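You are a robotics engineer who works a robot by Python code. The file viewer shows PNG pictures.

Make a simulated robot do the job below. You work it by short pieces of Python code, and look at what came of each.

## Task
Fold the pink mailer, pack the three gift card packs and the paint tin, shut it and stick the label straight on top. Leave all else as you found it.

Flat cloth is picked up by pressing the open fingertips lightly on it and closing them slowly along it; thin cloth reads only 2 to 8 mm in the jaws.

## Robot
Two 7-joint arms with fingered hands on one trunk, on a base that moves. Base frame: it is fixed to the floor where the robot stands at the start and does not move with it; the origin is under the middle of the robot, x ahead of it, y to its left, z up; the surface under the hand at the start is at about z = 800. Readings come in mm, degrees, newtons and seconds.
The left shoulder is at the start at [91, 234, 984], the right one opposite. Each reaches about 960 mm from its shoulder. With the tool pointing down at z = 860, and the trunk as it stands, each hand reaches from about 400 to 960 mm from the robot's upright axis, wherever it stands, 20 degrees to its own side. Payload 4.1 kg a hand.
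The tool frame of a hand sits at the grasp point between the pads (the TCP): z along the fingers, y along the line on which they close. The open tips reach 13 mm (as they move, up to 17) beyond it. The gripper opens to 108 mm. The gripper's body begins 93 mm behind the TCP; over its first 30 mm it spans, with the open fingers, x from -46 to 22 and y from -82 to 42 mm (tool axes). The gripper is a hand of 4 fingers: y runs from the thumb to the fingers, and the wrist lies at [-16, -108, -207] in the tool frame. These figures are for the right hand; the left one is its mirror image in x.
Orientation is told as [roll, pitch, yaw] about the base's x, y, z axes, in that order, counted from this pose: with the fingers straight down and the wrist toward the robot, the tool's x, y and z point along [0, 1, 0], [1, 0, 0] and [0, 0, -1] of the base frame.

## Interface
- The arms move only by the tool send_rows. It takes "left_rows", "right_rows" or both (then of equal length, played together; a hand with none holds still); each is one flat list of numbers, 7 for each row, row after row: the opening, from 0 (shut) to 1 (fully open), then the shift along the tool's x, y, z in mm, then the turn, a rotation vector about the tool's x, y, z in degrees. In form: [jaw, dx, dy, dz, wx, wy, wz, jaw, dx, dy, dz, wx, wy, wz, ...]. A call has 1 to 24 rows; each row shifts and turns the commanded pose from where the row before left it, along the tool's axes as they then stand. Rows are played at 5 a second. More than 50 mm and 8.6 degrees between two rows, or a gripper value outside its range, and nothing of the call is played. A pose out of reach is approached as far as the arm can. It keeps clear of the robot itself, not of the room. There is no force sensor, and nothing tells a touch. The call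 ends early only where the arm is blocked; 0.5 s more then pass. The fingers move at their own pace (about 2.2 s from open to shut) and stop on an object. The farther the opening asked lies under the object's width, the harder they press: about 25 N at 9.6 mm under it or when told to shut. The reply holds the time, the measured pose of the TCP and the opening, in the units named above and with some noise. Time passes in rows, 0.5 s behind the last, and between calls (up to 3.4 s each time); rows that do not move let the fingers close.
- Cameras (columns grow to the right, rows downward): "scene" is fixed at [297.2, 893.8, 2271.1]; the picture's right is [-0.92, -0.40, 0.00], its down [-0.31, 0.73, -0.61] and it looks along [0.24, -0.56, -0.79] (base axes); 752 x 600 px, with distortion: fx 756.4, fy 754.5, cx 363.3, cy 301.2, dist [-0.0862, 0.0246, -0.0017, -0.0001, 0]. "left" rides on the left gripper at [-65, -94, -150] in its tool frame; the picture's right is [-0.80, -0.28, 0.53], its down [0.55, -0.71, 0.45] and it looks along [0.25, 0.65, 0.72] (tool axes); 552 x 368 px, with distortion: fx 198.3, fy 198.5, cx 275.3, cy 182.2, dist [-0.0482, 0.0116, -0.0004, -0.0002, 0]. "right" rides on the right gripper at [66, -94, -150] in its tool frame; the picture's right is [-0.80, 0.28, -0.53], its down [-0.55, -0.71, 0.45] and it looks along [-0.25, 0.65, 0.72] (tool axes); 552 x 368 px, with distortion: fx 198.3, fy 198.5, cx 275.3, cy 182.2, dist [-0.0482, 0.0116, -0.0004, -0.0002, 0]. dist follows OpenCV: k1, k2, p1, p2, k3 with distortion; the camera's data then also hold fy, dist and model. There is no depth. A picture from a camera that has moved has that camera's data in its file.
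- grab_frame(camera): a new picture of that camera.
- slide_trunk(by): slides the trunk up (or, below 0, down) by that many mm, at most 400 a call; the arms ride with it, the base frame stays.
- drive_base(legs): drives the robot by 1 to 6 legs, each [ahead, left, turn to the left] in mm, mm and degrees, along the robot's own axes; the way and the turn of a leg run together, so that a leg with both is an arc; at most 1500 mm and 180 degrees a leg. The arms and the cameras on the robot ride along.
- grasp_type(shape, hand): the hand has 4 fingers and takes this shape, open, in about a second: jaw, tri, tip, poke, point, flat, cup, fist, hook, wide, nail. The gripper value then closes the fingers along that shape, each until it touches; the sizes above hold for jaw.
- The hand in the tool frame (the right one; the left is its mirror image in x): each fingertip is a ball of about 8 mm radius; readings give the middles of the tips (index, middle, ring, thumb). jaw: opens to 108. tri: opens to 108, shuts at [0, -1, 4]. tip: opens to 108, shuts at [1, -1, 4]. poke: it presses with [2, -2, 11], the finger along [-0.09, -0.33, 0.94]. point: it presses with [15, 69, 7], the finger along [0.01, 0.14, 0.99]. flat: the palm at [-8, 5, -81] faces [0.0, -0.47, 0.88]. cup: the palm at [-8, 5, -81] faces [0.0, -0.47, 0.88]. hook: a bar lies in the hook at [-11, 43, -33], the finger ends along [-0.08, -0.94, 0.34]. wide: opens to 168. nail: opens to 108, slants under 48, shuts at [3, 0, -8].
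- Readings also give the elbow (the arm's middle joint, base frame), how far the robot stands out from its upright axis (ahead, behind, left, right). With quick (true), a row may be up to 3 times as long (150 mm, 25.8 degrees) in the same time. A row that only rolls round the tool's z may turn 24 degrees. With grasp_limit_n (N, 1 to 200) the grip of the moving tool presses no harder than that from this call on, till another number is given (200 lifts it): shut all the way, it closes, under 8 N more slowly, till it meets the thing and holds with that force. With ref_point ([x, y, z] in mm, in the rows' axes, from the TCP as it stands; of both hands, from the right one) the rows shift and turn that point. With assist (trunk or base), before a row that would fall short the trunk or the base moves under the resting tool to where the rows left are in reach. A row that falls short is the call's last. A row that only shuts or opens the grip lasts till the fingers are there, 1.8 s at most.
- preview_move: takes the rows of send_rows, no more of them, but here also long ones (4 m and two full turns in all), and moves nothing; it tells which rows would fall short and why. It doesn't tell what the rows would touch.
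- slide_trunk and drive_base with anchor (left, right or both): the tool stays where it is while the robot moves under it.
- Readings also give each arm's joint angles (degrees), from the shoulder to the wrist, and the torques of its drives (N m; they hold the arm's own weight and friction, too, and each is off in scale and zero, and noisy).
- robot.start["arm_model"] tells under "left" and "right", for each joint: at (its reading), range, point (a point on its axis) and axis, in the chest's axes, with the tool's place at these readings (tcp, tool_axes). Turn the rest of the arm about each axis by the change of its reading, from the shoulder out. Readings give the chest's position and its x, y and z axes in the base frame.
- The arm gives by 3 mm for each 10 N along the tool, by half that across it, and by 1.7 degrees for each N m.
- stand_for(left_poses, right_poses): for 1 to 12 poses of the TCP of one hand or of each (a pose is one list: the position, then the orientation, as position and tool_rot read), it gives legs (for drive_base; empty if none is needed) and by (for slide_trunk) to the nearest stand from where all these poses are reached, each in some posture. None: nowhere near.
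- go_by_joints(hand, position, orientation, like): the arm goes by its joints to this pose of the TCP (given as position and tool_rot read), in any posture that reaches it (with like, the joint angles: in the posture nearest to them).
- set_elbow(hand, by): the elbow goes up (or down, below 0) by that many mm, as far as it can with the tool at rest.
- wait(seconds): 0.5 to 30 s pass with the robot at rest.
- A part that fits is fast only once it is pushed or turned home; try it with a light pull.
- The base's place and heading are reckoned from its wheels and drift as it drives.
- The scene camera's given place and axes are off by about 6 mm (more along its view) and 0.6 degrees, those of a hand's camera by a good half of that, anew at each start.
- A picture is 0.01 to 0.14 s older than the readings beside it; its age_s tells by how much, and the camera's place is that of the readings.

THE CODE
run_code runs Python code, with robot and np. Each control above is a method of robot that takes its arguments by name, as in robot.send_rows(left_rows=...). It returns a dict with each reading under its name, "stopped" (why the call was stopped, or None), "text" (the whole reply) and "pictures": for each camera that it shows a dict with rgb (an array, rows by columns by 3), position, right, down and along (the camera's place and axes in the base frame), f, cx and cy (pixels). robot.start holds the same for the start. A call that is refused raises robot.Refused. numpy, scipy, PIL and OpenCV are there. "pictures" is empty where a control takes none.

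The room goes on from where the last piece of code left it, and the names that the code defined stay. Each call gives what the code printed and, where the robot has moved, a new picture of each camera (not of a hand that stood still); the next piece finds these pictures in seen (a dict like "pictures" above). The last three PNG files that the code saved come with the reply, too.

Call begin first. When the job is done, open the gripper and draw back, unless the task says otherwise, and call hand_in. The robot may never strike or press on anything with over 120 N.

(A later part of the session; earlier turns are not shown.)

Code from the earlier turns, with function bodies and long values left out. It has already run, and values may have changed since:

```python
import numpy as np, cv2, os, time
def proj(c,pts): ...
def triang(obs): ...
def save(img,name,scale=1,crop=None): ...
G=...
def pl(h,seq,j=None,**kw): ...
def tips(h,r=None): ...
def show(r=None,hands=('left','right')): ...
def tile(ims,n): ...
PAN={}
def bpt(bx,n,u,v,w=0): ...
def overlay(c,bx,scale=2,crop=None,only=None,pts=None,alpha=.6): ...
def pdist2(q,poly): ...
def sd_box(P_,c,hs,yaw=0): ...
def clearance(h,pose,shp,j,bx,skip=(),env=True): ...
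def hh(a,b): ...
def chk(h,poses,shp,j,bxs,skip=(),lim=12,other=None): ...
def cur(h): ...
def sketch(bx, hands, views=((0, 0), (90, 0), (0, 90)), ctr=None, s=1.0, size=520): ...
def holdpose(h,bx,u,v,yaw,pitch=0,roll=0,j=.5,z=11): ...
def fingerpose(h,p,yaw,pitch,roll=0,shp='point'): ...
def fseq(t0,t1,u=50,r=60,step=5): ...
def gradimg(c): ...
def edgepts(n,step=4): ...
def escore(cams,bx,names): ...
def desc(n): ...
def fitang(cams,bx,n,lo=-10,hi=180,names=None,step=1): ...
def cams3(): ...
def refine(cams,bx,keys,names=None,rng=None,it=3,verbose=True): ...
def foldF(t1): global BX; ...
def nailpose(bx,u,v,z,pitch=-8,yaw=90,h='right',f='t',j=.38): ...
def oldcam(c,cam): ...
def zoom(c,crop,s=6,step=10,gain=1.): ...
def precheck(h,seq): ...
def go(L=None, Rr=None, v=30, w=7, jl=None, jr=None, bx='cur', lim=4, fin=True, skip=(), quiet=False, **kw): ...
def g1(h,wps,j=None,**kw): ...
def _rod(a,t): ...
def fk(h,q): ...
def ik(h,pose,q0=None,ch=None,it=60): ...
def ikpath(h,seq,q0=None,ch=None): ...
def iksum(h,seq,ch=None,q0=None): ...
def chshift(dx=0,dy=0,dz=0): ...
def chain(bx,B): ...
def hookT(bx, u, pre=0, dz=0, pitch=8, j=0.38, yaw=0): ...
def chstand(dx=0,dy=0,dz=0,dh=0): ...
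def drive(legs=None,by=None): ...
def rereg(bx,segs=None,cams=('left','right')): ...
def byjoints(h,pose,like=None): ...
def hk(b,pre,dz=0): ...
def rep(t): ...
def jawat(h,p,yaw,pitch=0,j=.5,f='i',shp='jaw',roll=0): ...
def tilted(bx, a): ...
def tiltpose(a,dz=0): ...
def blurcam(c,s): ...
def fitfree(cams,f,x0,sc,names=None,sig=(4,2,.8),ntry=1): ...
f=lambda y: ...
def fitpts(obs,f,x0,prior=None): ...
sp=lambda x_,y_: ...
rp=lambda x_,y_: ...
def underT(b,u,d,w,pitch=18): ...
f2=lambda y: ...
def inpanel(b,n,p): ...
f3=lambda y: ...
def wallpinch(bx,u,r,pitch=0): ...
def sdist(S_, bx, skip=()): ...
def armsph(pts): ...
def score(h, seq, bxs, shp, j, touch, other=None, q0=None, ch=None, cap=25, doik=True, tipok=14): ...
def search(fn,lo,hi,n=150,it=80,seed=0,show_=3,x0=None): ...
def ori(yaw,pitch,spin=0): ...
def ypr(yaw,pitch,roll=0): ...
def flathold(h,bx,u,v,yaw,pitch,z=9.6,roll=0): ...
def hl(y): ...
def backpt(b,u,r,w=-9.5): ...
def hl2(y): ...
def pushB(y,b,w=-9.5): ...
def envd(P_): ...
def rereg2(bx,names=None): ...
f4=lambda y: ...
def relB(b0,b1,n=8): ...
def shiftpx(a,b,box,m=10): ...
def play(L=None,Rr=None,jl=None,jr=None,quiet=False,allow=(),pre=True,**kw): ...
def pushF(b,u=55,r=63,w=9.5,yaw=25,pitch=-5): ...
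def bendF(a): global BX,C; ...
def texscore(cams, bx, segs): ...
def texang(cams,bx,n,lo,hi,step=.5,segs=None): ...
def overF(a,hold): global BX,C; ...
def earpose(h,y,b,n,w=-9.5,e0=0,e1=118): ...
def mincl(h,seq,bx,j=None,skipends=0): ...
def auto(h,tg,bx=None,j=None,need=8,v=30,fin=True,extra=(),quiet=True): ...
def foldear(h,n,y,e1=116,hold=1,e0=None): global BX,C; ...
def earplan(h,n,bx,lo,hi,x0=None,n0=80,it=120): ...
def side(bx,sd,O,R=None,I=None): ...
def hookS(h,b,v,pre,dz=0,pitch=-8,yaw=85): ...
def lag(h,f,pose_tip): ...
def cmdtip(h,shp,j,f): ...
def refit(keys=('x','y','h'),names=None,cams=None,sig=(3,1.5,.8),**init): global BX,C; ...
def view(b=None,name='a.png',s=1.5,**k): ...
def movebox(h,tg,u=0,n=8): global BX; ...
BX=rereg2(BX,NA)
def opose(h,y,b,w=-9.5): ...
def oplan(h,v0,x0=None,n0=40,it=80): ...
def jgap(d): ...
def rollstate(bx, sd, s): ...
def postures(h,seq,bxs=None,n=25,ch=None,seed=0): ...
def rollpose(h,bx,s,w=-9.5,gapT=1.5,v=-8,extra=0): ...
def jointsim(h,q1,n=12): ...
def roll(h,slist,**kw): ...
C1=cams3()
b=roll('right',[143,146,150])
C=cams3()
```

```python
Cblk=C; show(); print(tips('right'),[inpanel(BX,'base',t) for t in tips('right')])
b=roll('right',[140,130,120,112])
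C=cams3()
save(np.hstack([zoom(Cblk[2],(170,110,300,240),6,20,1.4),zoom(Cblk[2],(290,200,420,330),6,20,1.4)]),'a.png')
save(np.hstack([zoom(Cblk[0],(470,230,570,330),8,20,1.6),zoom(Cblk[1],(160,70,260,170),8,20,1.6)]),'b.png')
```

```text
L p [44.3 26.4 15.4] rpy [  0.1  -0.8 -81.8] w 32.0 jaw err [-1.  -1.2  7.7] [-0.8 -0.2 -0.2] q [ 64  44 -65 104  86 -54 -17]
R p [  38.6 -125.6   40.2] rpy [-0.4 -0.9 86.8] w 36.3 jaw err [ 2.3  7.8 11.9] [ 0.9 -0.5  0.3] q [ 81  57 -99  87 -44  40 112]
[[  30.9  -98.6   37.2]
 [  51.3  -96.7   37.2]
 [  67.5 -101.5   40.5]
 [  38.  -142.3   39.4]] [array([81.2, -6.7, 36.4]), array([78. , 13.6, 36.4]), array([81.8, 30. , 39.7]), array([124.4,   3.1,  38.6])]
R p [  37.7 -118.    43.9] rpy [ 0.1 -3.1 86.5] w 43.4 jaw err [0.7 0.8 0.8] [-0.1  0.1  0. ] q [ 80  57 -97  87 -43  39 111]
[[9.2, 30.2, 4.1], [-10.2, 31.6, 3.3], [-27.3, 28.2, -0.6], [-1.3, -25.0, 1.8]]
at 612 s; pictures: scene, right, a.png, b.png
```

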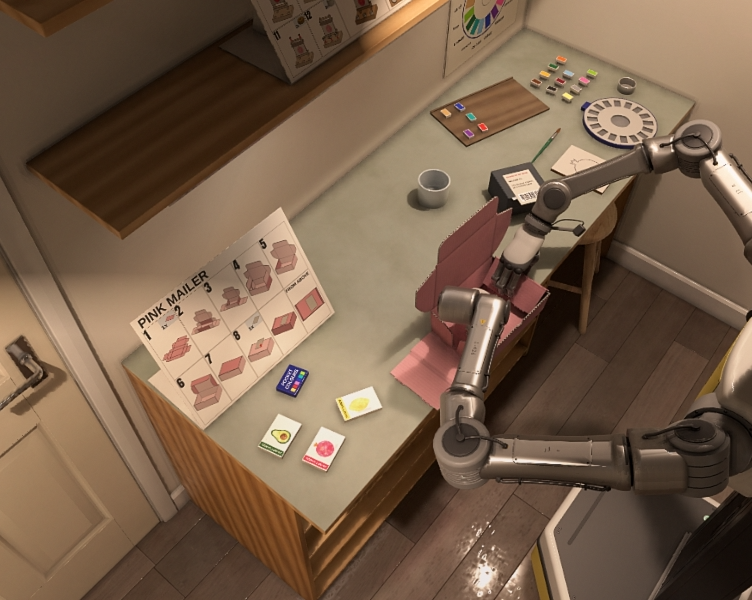

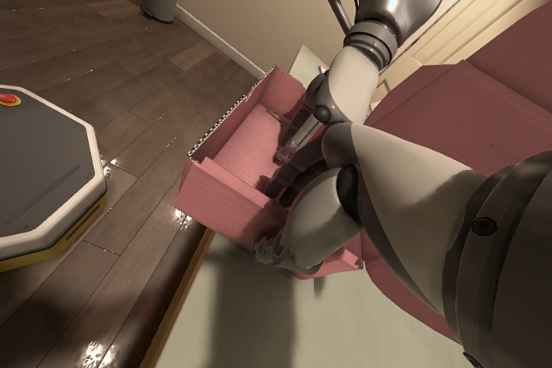

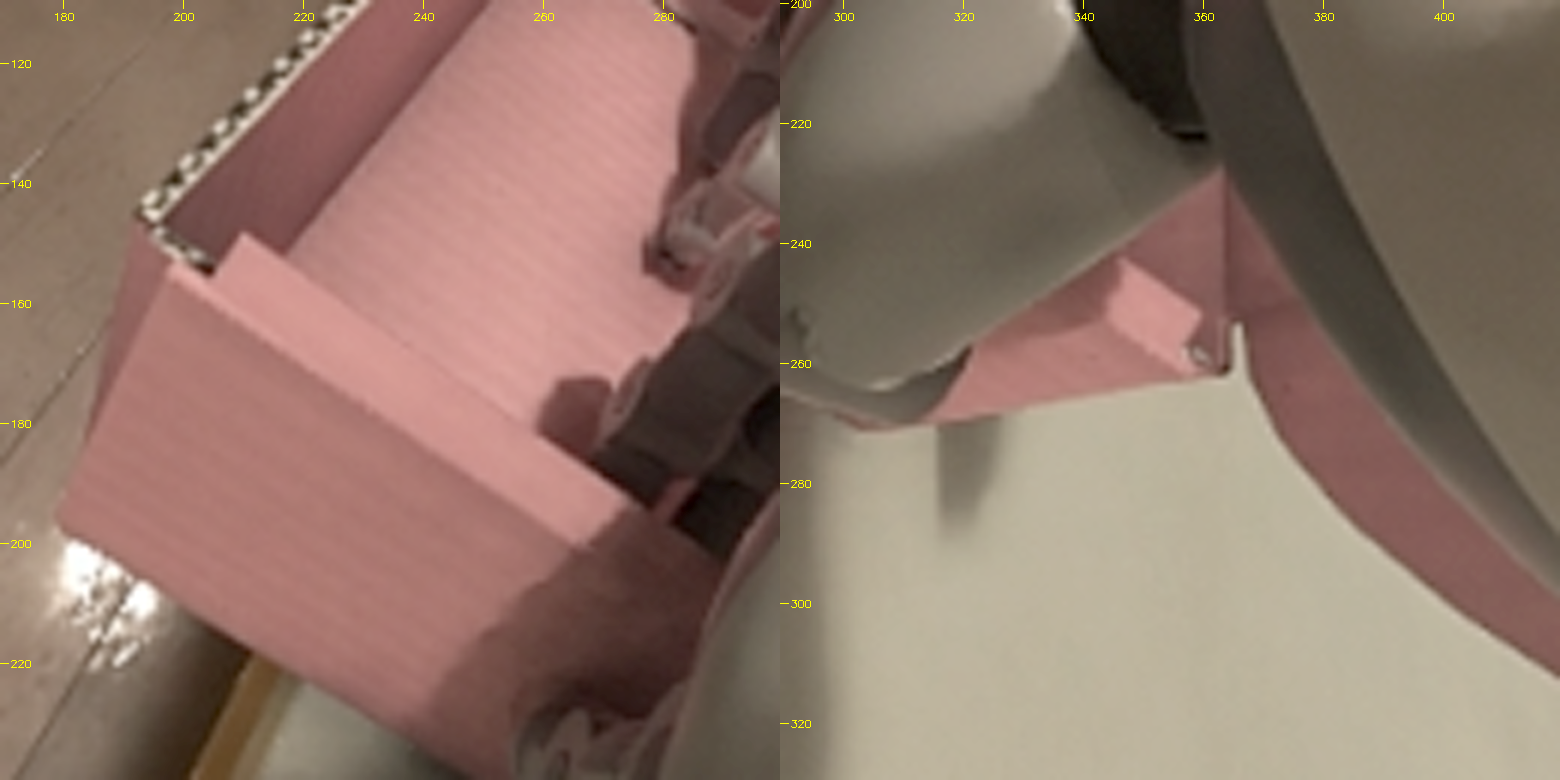

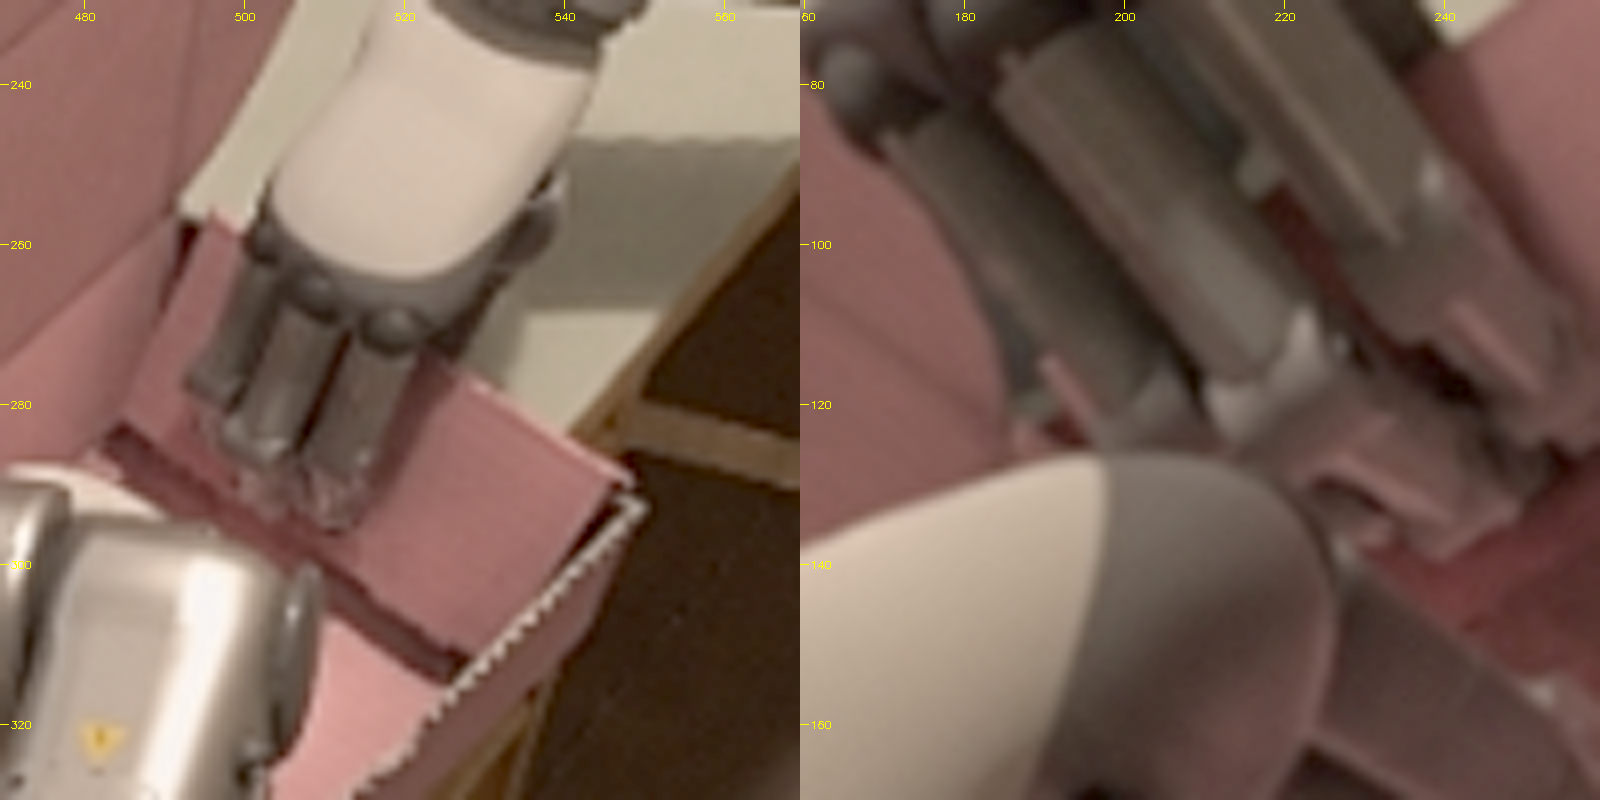

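```python
cS,cL,cR=Cblk
obs=[(cL,'Ir',270.5,-72,(311.5,105)),(cL,'Ir',198.8,-74.7,(284,44.5)),(cL,'Ir',270.5,-54,(300,111.5)),(cL,'Ir',270.5,-27,(281,125)),
     (cR,'Or',192,-78,(198,154)),(cR,'Ir',198.8,-74.7,(210,148.5)),(cR,'Or',118.4,-78,(179,197)),(cR,'F',115.3,-150,(193.5,145)),(cS,'Ir',270.5,72,(484,282.5))]
print(triang([(cL,(311.5,105)),(cS,(525.8,315))]))
for c,n,u,v,px in obs: print(c['cam'],n,u,v,px,proj(c,bpt(dict(BX,Or=90,Rr=76,Ir=76),n,u,v))[0])
g=lambda y:dict(BX,x=y[0],y=y[1],h=y[2],Or=y[3],Rr=y[4],Ir=y[5],F=y[6])
bb,_=fitpts(obs,g,[42.5,-18,-3.5,90,76,76,85],[2,2,.5,3,30,30,3])
print(inpanel(bb,'base',bpt(bb,'Ir',273.5,-40)))
bb,_=fitfree(Cblk,lambda y:dict(bb,B=y[0],L=y[1]),[83,6],[2,2],names=['B','L','T','Dl','Dr','EBl'],sig=(2,.8))
save(np.hstack([overlay(cL,bb,4,(180,20,360,190),only=['Or','Rr','Ir','F','base','EFr','EBr','B']),overlay(cR,bb,4,(170,110,380,280),only=['Or','Rr','Ir','F','EFr','EBr','B'])]),'a.png')
```

```text
(array([-31.4, -63. ,  38.4]), [0.4, 0.4])
left Ir 270.5 -72 (311.5, 105) [315.3 106.6]
left Ir 198.8 -74.7 (284, 44.5) [286.9  45.4]
left Ir 270.5 -54 (300, 111.5) [302.  114.3]
left Ir 270.5 -27 (281, 125) [283.3 125.3]
right Or 192 -78 (198, 154) [196.3 154.7]
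right Ir 198.8 -74.7 (210, 148.5) [206.4 150.4]
right Or 118.4 -78 (179, 197) [176.3 197.9]
right F 115.3 -150 (193.5, 145) [191.1 147.4]
scene Ir 270.5 72 (484, 282.5) [483.5 282.5]
[ 44.  -15.8  -3.5  89.6  49.3 105.   83.6] [ 1.9  0.3  0.6 -0.7  0.1  1.5  0.5 -1.   1.4  0.2 -0.5  0.4  0.  -0.3 -0.2  0.6 -0.3 -1.1]
[ 81.  -40.   10.9]
[83.5  5.4] 726
at 612 s; pictures: a.png
```

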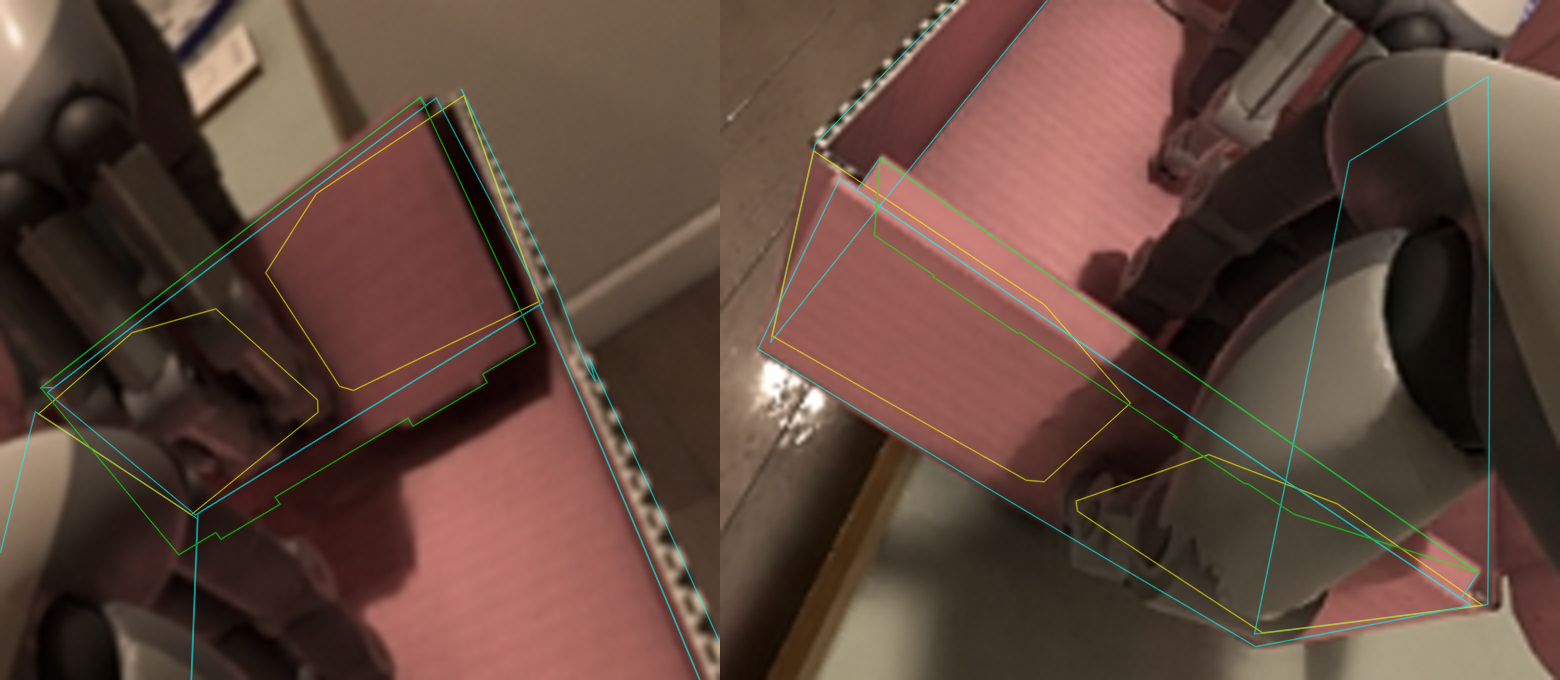

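```python
import inspect
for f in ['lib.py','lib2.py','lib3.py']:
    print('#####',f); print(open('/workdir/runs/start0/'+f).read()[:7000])
C=cams3()
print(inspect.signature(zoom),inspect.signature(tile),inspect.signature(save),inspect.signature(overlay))
```

```text
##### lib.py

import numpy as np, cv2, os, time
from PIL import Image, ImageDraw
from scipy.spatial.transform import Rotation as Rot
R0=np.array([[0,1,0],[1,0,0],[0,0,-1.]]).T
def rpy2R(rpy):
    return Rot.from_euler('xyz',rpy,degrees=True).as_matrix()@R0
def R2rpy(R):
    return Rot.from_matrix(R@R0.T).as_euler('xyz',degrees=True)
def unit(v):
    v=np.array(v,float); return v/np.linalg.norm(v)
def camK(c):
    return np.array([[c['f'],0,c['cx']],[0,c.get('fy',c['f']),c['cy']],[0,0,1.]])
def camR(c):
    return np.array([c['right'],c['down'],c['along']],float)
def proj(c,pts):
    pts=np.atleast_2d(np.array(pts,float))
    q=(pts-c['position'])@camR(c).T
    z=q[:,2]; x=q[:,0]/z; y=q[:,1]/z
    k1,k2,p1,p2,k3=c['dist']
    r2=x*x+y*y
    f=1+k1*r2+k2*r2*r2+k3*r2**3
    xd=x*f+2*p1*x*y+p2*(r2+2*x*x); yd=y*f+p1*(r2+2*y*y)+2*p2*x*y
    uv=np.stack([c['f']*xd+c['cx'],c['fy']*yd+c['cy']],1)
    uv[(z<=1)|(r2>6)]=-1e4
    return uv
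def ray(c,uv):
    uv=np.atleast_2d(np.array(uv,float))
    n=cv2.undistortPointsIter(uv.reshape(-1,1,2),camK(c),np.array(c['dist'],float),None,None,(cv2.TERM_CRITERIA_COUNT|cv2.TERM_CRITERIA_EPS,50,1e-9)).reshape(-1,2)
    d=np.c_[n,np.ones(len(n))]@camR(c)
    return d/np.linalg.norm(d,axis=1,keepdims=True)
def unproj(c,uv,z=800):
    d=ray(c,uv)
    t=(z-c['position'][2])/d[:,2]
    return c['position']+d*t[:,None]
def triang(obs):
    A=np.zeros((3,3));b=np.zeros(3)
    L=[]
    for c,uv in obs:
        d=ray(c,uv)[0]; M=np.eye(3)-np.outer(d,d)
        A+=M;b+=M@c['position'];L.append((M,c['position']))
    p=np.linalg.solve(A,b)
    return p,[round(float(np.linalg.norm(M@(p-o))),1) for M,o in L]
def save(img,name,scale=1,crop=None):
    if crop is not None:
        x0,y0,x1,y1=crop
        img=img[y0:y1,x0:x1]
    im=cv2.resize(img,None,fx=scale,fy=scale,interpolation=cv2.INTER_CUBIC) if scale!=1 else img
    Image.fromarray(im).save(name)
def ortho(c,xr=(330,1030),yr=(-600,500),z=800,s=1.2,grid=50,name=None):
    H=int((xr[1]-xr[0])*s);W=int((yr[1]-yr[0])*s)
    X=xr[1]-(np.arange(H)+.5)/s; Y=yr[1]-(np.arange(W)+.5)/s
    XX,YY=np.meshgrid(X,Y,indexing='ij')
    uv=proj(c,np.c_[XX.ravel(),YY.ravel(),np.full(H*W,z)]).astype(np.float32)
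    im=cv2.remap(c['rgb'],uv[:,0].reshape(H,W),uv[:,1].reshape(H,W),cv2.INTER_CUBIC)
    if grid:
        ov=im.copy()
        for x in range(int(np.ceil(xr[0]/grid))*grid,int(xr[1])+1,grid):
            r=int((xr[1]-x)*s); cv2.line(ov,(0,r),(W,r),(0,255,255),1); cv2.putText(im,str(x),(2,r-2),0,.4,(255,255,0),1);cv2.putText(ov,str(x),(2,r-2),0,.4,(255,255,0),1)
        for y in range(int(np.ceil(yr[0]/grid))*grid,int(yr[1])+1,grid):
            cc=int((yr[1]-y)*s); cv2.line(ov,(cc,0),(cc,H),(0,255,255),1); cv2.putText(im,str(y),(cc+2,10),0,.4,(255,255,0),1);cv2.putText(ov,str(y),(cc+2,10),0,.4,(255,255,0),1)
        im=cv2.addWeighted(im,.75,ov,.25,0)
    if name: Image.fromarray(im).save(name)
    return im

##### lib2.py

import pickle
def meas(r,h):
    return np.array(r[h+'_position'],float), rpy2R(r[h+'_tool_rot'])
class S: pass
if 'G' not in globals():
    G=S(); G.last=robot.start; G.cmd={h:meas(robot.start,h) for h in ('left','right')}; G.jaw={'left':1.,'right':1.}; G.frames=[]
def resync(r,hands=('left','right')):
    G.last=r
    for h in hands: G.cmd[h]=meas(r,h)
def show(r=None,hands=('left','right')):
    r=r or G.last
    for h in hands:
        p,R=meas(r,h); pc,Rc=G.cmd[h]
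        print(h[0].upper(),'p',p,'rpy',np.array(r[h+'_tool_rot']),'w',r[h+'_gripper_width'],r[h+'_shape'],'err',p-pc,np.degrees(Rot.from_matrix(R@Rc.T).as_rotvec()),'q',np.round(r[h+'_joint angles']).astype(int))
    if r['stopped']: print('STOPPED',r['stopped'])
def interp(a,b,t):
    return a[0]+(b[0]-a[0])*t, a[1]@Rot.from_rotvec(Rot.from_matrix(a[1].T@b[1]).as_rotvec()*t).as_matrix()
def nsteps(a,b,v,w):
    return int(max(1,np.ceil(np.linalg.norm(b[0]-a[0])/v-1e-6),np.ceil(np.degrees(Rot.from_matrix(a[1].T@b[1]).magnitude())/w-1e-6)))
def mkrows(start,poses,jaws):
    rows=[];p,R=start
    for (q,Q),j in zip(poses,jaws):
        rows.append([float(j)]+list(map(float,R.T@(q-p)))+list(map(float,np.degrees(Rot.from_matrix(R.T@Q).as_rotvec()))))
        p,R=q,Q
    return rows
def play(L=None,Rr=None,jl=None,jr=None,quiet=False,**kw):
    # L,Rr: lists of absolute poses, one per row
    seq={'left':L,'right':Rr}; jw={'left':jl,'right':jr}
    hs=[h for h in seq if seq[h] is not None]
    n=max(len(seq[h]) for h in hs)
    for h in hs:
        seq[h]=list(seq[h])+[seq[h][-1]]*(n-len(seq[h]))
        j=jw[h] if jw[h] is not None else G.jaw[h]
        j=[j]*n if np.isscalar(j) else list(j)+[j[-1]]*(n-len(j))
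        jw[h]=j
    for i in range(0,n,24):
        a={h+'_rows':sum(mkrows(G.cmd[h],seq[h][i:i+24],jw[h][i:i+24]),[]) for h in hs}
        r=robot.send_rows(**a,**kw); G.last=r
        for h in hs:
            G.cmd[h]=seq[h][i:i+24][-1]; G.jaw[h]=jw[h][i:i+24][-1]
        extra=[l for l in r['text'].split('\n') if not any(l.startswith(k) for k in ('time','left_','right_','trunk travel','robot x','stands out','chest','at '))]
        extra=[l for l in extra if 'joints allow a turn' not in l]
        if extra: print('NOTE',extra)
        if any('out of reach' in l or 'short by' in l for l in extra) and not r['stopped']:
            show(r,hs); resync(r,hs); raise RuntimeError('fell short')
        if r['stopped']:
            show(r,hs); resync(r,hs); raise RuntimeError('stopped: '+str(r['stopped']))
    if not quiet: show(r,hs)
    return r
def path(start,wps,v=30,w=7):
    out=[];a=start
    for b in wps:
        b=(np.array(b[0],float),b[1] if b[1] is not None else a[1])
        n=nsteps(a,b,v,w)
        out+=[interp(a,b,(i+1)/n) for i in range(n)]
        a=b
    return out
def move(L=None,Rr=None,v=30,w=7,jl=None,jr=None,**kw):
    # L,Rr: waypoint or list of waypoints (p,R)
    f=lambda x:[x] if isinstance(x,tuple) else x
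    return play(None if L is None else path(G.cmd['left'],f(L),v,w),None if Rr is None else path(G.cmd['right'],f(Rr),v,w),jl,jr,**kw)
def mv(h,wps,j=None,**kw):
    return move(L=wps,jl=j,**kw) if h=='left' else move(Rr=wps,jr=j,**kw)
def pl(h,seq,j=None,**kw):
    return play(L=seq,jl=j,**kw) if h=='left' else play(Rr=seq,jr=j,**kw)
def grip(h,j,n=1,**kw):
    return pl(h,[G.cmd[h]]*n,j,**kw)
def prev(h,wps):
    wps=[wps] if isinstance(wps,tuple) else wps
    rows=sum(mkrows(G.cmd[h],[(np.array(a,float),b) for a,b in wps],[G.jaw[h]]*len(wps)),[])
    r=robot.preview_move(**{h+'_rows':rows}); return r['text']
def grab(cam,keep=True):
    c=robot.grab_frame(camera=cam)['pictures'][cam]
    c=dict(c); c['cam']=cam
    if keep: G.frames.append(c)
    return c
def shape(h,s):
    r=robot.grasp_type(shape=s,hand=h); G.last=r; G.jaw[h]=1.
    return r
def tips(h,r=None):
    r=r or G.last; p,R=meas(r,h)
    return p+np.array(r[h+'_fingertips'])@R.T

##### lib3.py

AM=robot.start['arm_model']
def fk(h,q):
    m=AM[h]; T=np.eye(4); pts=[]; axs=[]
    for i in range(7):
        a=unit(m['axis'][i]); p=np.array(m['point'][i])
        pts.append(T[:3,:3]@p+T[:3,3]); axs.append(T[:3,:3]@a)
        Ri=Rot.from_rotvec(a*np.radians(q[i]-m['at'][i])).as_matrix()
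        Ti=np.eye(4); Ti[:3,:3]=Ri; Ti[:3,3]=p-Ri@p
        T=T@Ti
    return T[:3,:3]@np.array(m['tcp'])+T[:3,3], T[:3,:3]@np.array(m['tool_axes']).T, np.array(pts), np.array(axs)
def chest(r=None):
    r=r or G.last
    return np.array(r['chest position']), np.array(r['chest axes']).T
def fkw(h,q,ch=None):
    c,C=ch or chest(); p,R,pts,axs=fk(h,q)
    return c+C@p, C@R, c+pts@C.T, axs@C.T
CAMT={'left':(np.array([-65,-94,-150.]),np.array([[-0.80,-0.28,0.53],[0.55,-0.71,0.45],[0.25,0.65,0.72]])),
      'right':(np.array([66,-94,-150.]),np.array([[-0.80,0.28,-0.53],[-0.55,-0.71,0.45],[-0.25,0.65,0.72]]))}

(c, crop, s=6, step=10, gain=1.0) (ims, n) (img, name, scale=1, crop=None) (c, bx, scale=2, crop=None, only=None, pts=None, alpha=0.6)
at 612 s; pictures: none, as the robot has not moved
```

```python
save(C[0]['rgb'],'a.png',4,(330,250,600,470)) if False else None
uv=proj(C[0],[bpt(BX,'base',0,0)])[0].astype(int); print(uv)
save(C[0]['rgb'],'a.png',5,(uv[0]-110,uv[1]-110,uv[0]+110,uv[1]+80))
save(C[1]['rgb'],'b.png',2.5); save(C[2]['rgb'],'c.png',2.5)
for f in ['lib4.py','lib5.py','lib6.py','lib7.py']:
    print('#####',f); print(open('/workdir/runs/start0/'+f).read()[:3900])
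```

```text
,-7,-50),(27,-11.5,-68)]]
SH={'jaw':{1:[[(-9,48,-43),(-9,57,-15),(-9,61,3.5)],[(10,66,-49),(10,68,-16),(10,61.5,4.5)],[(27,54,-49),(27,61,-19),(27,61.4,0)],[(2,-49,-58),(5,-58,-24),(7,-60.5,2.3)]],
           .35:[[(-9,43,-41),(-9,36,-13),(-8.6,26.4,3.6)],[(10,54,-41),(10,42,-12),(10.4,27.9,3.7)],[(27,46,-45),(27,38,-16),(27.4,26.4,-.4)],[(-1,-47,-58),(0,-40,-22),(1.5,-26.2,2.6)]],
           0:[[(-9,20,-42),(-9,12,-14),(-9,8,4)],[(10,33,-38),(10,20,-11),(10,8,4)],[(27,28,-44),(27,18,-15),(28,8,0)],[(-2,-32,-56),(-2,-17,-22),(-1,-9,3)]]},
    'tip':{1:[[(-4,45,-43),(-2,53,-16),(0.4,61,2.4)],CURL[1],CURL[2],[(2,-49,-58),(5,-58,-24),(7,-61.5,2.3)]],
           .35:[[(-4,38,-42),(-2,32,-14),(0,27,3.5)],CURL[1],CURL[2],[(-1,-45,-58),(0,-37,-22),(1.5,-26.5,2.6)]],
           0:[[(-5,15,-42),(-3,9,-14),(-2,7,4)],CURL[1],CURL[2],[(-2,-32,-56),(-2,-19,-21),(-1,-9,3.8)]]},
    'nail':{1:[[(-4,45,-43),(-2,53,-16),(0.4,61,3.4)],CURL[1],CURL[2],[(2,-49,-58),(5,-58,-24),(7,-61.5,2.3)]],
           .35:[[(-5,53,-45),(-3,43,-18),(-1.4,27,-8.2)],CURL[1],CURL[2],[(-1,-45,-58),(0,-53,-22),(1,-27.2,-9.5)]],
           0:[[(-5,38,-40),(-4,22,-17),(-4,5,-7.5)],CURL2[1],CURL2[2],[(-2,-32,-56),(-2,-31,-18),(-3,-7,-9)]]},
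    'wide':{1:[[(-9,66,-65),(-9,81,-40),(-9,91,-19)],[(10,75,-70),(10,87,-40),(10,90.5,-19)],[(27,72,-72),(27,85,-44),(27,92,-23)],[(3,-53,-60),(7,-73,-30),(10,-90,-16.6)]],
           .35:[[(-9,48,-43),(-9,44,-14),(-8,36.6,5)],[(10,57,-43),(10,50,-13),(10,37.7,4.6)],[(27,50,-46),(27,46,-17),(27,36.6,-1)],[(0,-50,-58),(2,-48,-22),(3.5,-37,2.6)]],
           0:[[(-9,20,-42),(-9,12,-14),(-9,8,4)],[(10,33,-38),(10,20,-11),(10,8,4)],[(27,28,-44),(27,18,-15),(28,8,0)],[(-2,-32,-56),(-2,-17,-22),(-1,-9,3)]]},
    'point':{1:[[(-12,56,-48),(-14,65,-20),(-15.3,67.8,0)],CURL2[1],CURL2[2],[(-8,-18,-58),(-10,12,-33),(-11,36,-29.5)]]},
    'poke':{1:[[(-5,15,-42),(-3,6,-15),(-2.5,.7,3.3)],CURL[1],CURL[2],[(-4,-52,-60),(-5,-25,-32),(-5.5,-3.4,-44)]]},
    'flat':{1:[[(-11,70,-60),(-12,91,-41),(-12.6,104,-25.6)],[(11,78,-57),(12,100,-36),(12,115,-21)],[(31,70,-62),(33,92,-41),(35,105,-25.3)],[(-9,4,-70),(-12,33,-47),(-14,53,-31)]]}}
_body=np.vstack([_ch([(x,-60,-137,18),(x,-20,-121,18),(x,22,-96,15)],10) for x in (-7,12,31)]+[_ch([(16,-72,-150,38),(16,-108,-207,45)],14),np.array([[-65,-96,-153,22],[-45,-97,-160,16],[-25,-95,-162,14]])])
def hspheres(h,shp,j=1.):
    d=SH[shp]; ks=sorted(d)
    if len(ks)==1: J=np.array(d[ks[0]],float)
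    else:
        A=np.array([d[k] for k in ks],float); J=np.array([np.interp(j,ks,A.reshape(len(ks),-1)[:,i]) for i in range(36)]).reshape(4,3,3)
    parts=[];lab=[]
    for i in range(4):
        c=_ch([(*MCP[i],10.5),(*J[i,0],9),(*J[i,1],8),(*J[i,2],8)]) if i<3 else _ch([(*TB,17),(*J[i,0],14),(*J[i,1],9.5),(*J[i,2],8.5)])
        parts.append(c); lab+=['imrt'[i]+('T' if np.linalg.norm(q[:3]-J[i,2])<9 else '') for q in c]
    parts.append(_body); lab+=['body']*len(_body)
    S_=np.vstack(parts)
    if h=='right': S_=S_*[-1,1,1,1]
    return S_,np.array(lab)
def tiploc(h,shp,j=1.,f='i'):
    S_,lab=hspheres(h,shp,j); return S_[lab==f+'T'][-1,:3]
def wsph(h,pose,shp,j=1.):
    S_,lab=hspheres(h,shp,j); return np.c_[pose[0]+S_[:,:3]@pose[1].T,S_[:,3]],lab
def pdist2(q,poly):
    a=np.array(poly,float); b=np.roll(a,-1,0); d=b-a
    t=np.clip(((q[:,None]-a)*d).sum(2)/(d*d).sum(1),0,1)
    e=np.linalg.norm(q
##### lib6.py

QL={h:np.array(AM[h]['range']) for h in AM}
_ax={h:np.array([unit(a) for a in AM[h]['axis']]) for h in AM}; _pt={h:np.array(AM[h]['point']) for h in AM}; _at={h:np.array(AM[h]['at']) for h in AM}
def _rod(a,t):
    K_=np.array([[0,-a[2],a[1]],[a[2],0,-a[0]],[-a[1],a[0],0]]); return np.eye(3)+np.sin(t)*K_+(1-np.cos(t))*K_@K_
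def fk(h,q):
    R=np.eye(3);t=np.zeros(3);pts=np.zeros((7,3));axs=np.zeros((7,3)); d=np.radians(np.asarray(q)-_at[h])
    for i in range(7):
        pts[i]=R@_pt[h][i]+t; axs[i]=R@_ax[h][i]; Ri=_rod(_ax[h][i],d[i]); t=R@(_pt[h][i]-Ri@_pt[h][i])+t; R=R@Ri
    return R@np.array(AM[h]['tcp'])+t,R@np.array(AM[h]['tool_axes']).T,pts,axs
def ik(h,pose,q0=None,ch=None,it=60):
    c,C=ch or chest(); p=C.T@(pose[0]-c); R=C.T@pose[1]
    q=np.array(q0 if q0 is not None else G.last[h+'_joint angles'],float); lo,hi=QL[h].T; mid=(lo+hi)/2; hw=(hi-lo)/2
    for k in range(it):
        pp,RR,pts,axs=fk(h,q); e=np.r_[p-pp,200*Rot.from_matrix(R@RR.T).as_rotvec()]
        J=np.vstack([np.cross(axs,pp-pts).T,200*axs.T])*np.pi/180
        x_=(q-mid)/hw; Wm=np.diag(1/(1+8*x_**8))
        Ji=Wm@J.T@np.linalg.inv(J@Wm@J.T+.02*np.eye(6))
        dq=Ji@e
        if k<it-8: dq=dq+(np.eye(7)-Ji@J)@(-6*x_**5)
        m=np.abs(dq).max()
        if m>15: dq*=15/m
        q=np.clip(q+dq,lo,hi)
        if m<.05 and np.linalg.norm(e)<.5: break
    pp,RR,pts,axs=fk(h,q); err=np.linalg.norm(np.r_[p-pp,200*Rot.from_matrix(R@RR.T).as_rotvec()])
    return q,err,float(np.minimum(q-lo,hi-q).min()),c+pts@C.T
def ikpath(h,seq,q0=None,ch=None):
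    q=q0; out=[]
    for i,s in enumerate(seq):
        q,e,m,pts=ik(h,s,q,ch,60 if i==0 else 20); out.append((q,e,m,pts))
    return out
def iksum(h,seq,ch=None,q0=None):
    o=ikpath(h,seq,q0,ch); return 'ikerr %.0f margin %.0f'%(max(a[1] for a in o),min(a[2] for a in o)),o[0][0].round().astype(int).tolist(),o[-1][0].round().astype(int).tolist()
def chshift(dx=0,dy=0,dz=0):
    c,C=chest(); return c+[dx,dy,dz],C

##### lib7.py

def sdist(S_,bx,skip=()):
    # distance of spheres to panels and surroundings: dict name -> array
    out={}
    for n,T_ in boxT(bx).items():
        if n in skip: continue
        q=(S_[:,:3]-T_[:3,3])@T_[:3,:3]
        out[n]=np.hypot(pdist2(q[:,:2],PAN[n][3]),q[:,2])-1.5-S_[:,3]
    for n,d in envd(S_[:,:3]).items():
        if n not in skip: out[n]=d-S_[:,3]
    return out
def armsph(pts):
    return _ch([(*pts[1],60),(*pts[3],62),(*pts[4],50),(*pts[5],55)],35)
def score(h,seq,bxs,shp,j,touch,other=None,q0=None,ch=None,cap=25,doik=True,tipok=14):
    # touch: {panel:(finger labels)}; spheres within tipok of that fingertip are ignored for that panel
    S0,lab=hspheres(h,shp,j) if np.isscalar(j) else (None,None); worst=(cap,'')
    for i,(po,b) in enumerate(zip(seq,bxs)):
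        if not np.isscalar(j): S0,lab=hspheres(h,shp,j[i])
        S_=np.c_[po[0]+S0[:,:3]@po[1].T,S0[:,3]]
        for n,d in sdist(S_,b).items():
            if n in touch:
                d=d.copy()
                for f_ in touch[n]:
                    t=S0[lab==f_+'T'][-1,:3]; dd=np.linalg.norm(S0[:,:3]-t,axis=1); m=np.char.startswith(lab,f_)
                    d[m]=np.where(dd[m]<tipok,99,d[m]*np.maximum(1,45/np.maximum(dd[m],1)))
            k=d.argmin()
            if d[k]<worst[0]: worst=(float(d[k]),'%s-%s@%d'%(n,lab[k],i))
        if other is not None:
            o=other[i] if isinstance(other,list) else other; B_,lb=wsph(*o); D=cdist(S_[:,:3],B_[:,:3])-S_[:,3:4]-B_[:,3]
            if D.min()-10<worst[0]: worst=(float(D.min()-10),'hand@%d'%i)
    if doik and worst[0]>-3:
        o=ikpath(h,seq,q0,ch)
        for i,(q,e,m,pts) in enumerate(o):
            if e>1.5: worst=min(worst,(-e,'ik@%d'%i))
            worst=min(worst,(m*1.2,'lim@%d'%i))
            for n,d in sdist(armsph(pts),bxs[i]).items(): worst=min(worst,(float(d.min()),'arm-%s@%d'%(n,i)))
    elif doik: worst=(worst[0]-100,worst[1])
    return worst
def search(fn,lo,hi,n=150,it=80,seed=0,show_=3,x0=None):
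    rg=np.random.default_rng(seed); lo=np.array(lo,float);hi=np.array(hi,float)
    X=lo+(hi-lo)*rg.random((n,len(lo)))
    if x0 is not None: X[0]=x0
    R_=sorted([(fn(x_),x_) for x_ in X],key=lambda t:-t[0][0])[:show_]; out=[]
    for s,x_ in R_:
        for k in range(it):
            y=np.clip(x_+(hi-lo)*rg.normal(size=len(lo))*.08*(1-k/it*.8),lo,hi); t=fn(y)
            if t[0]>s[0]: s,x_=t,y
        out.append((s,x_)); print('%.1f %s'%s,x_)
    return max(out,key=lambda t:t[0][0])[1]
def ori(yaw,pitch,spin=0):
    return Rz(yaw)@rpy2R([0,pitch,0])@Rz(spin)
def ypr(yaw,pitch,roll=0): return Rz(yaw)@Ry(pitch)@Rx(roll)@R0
at 612 s; pictures: a.png, b.png, c.png
```

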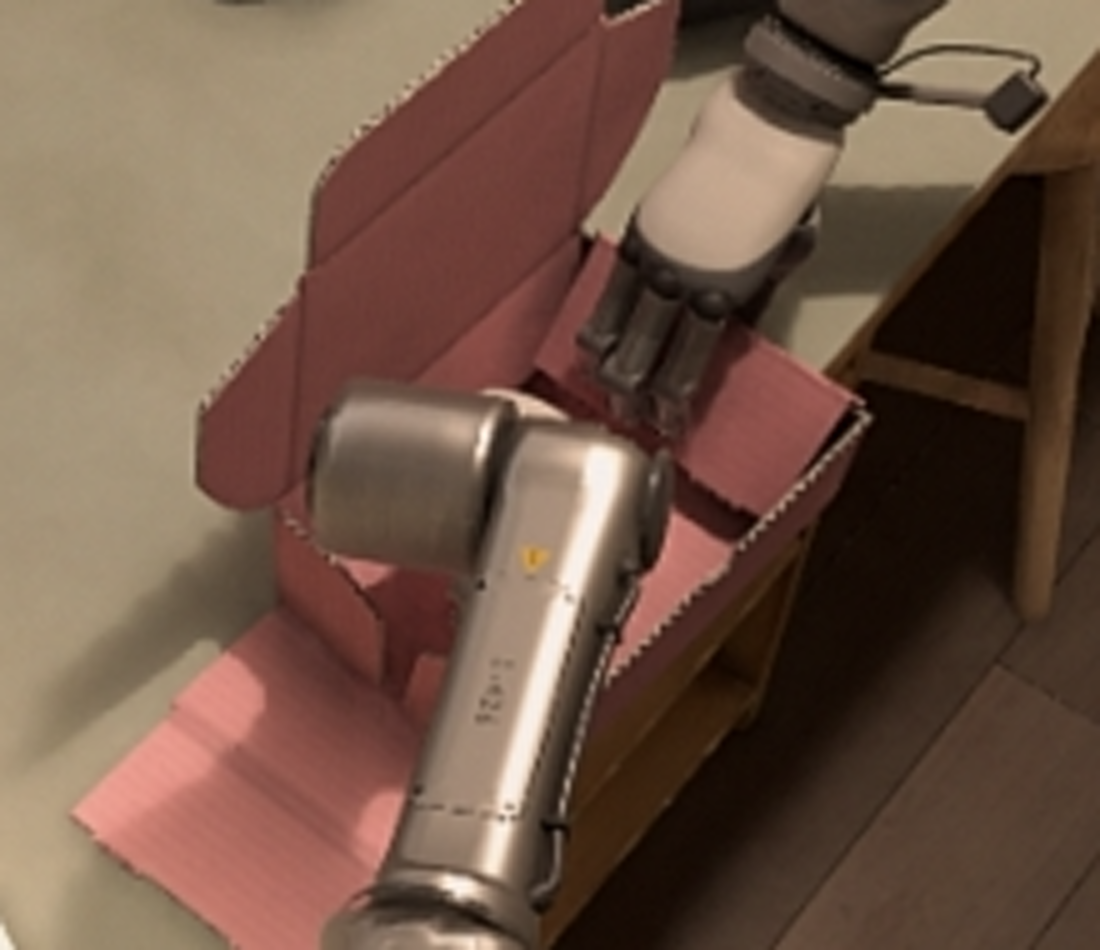

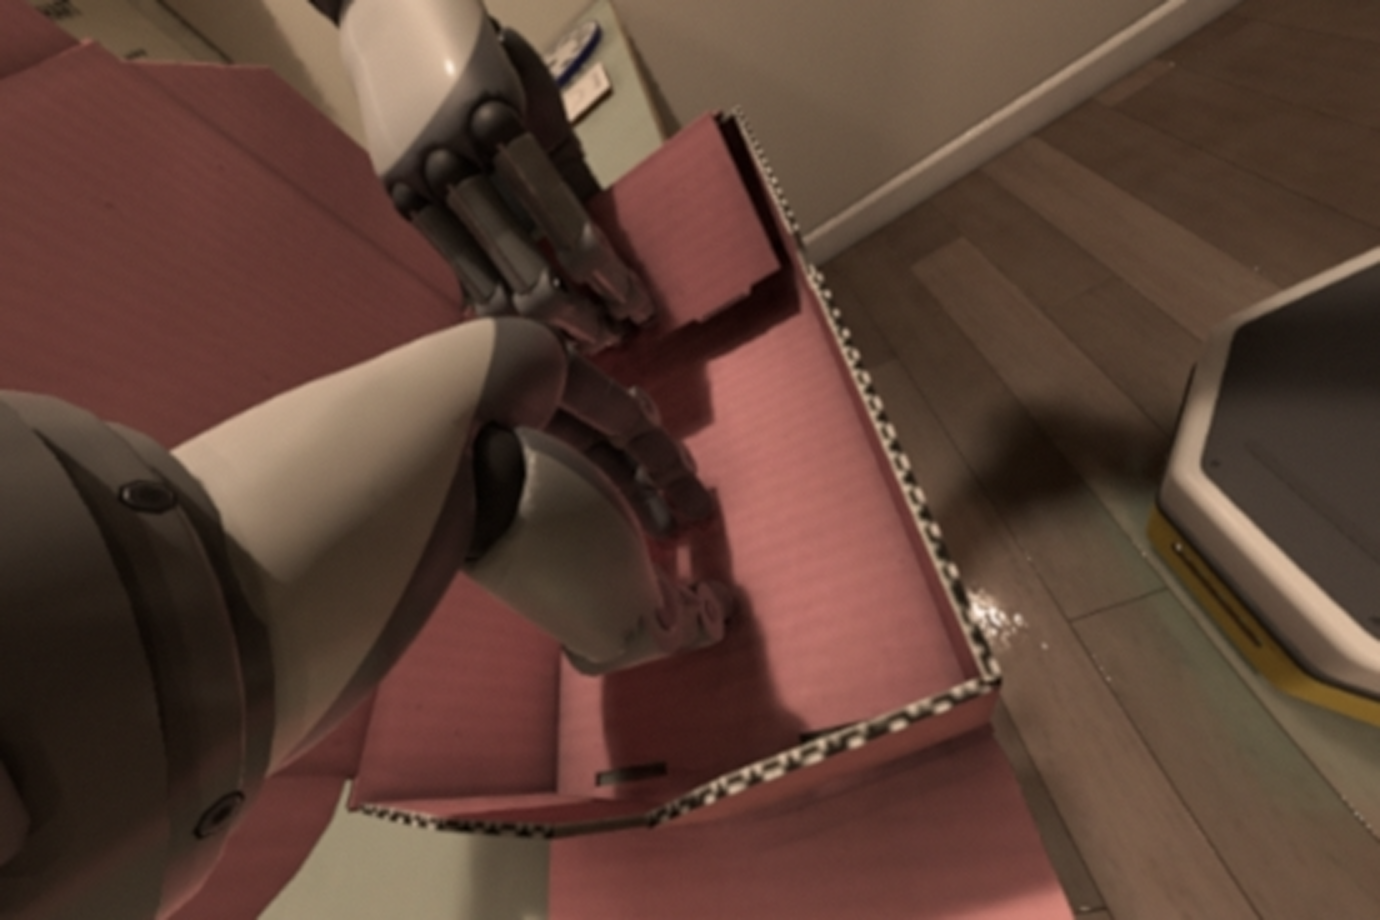

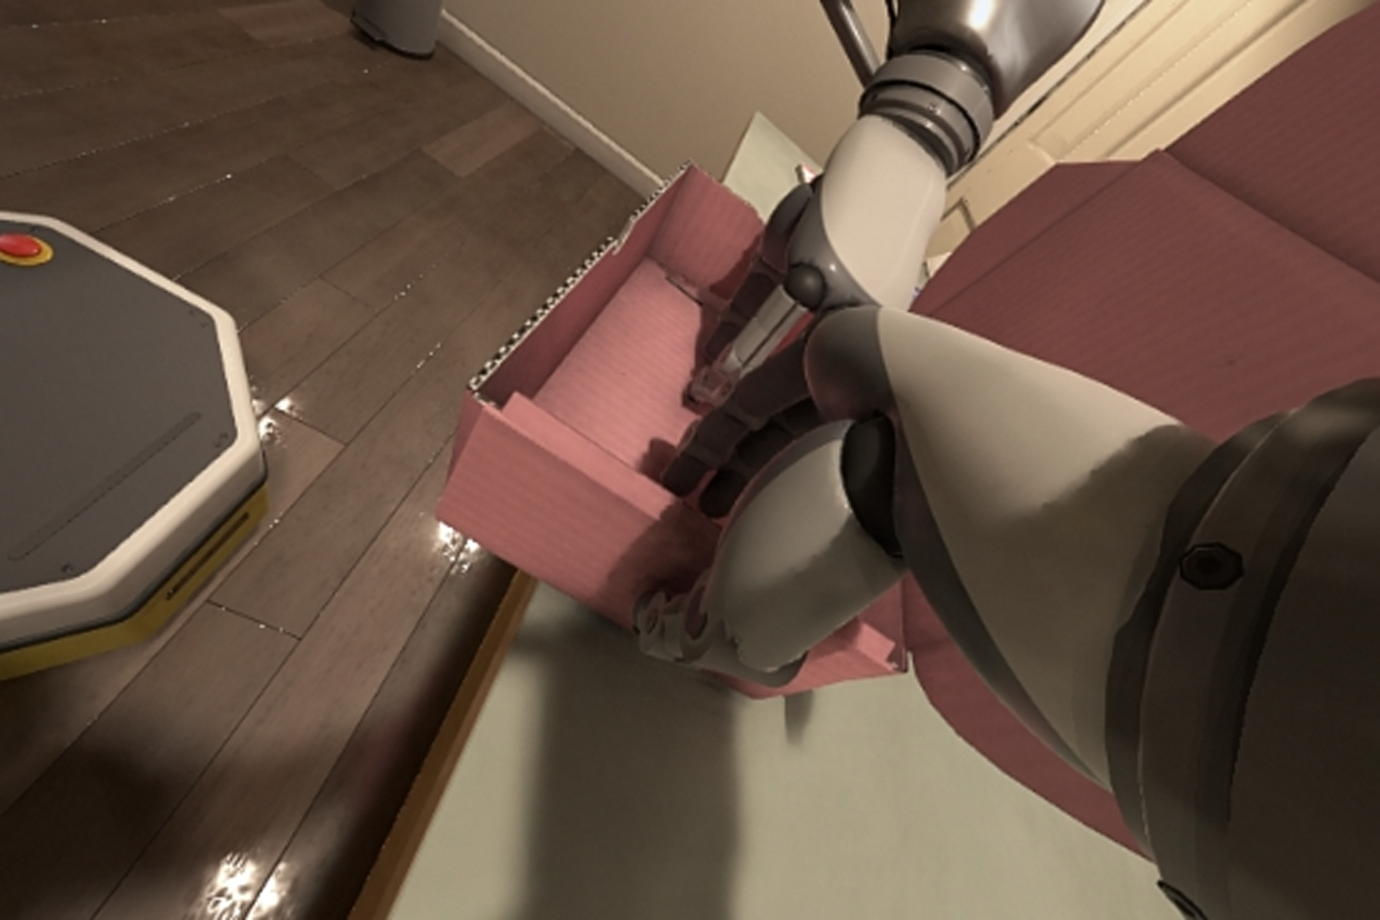

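```python
for k,v in PAN.items(): print(k,v)
for F in (80,84,87,90):
    b=dict(BX,F=F)
    print(F,[inpanel(b,'base',bpt(b,'EFr',*p)).round(1).tolist() for p in PAN['EFr'][3]])
a=zoom(C[2],(165,135,245,215),8,10,1.3); b=zoom(C[2],(310,225,390,305),8,10,1.3)
c=zoom(C[1],(250,25,330,105),8,10,1.5); d=zoom(C[0],(uv[0]-20,uv[1]-80,uv[0]+70,uv[1]+10),7,10,1.4)
save(tile([a,b,c,d],2),'a.png')
```

```text
base (None, None, None, [(-118.4, -76.7), (118.4, -76.7), (118.4, 76.7), (-118.4, 76.7)])
F ('base', (0, -76.7), (-1, 0), [(-115.3, -76.7), (-115.3, -150), (-10.5, -150), (-7.5, -142.5), (0, -139.5), (7.5, -142.5), (10.5, -150), (115.3, -150), (115.3, -76.7)])
B ('base', (0, 76.7), (1, 0), [(-115.3, 76.7), (-115.3, 149.6), (115.3, 149.6), (115.3, 76.7)])
L ('B', (0, 149.6), (1, 0), [(-107.2, 149.6), (-107.2, 299.8), (107.2, 299.8), (107.2, 149.6)])
T ('L', (0, 299.8), (1, 0), [(-103.5, 299.8), (-103.5, 353), (-99, 364), (-88, 368.5), (88, 368.5), (99, 364), (103.5, 353), (103.5, 299.8)])
EFr ('F', (115.3, 0), (0, -1), [(115.3, -80), (185, -80), (188.5, -84), (188.5, -132), (163, -145), (115.3, -148.3)])
EBr ('B', (115.3, 0), (0, -1), [(115.3, 80), (185, 80), (188.5, 84), (188.5, 132), (163, 145), (115.3, 148.3)])
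Or ('base', (118.4, 0), (0, -1), [(118.4, -78), (192, -78), (192, 78), (118.4, 78)])
Rr ('Or', (192, 0), (0, -1), [(192, -74.7), (198.8, -74.7), (198.8, 74.7), (192, 74.7)])
Ir ('Rr', (198.8, 0), (0, -1), [(198.8, -74.7), (270.5, -72), (270.5, -54), (273.5, -54), (273.5, -27), (270.5, -27), (270.5, 27), (273.5, 27), (273.5, 54), (270.5, 54), (270.5, 72), (198.8, 74.7)])
Dr ('L', (107.2, 0), (0, -1), [(107.2, 151.5), (120, 155), (132, 163), (146, 177), (160, 196), (172, 219), (172, 273), (107.2, 295)])
EFl ('F', (-115.3, 0), (0, 1), [(-115.3, -80), (-185, -80), (-188.5, -84), (-188.5, -132), (-163, -145), (-115.3, -148.3)])
EBl ('B', (-115.3, 0), (0, 1), [(-115.3, 80), (-185, 80), (-188.5, 84), (-188.5, 132), (-163, 145), (-115.3, 148.3)])
Ol ('base', (-118.4, 0), (0, 1), [(-118.4, -78), (-192, -78), (-192, 78), (-118.4, 78)])
Rl ('Ol', (-192, 0), (0, 1), [(-192, -74.7), (-198.8, -74.7), (-198.8, 74.7), (-192, 74.7)])
Il ('Rl', (-198.8, 0), (0, 1), [(-198.8, -74.7), (-270.5, -72), (-270.5, -54), (-273.5, -54), (-273.5, -27), (-270.5, -27), (-270.5, 27), (-273.5, 27), (-273.5, 54), (-270.5, 54), (-270.5, 72), (-198.8, 74.7)])
Dl ('L', (-107.2, 0), (0, 1), [(-107.2, 151.5), (-120, 155), (-132, 163), (-146, 177), (-160, 196), (-172, 219), (-172, 273), (-107.2, 295)])
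80 [[115.3, -77.3, 3.2], [116.5, -8.6, 15.4], [116.6, -5.9, 19.9], [116.6, -14.2, 67.2], [116.1, -41.6, 75.5], [115.3, -89.1, 70.5]]
84 [[115.3, -77.0, 3.3], [116.5, -7.7, 10.6], [116.6, -4.7, 14.9], [116.6, -9.7, 62.6], [116.1, -36.4, 72.9], [115.3, -84.2, 71.2]]
87 [[115.3, -76.9, 3.3], [116.5, -7.3, 6.9], [116.6, -4.0, 11.1], [116.6, -6.5, 59.1], [116.1, -32.6, 70.7], [115.3, -80.4, 71.5]]
90 [[115.3, -76.7, 3.3], [116.5, -7.0, 3.3], [116.6, -3.5, 7.3], [116.6, -3.5, 55.3], [116.1, -29.0, 68.3], [115.3, -76.7, 71.6]]
Traceback (most recent call last):
  File "code116", line 7, in <module>
    save(tile([a,b,c,d],2),'a.png')
         ~~~~^^^^^^^^^^^^^
  File "code17", line 22, in tile
    return np.vstack([np.hstack(ims[i:i+n]) for i in range(0,len(ims),n)])
                      ~~~~~~~~~^^^^^^^^^^^^
ValueError: all the input array dimensions except for the concatenation axis must match exactly, but along dimension 0, the array at index 0 has size 640 and the array at index 1 has size 630
at 612 s; pictures: none, as the robot has not moved
```

```python
a=zoom(C[2],(165,135,245,215),8,10,1.3); b=zoom(C[2],(310,225,390,305),8,10,1.3)
a2=zoom(Cblk[2],(165,135,245,215),8,10,1.3); b2=zoom(Cblk[2],(310,225,390,305),8,10,1.3)
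save(tile([a,b,a2,b2],2),'a.png')
c=zoom(C[1],(220,30,340,160),6,10,1.8); c2=zoom(Cblk[1],(220,30,340,160),6,10,1.8)
save(tile([c,c2],2),'b.png')
d=zoom(C[0],(uv[0]-20,uv[1]-80,uv[0]+70,uv[1]+10),8,10,1.4); d2=zoom(Cblk[0],(uv[0]-20,uv[1]-80,uv[0]+70,uv[1]+10),8,10,1.4)
save(tile([d,d2],2),'c.png')
```

```text
at 612 s; pictures: a.png, b.png, c.png
```

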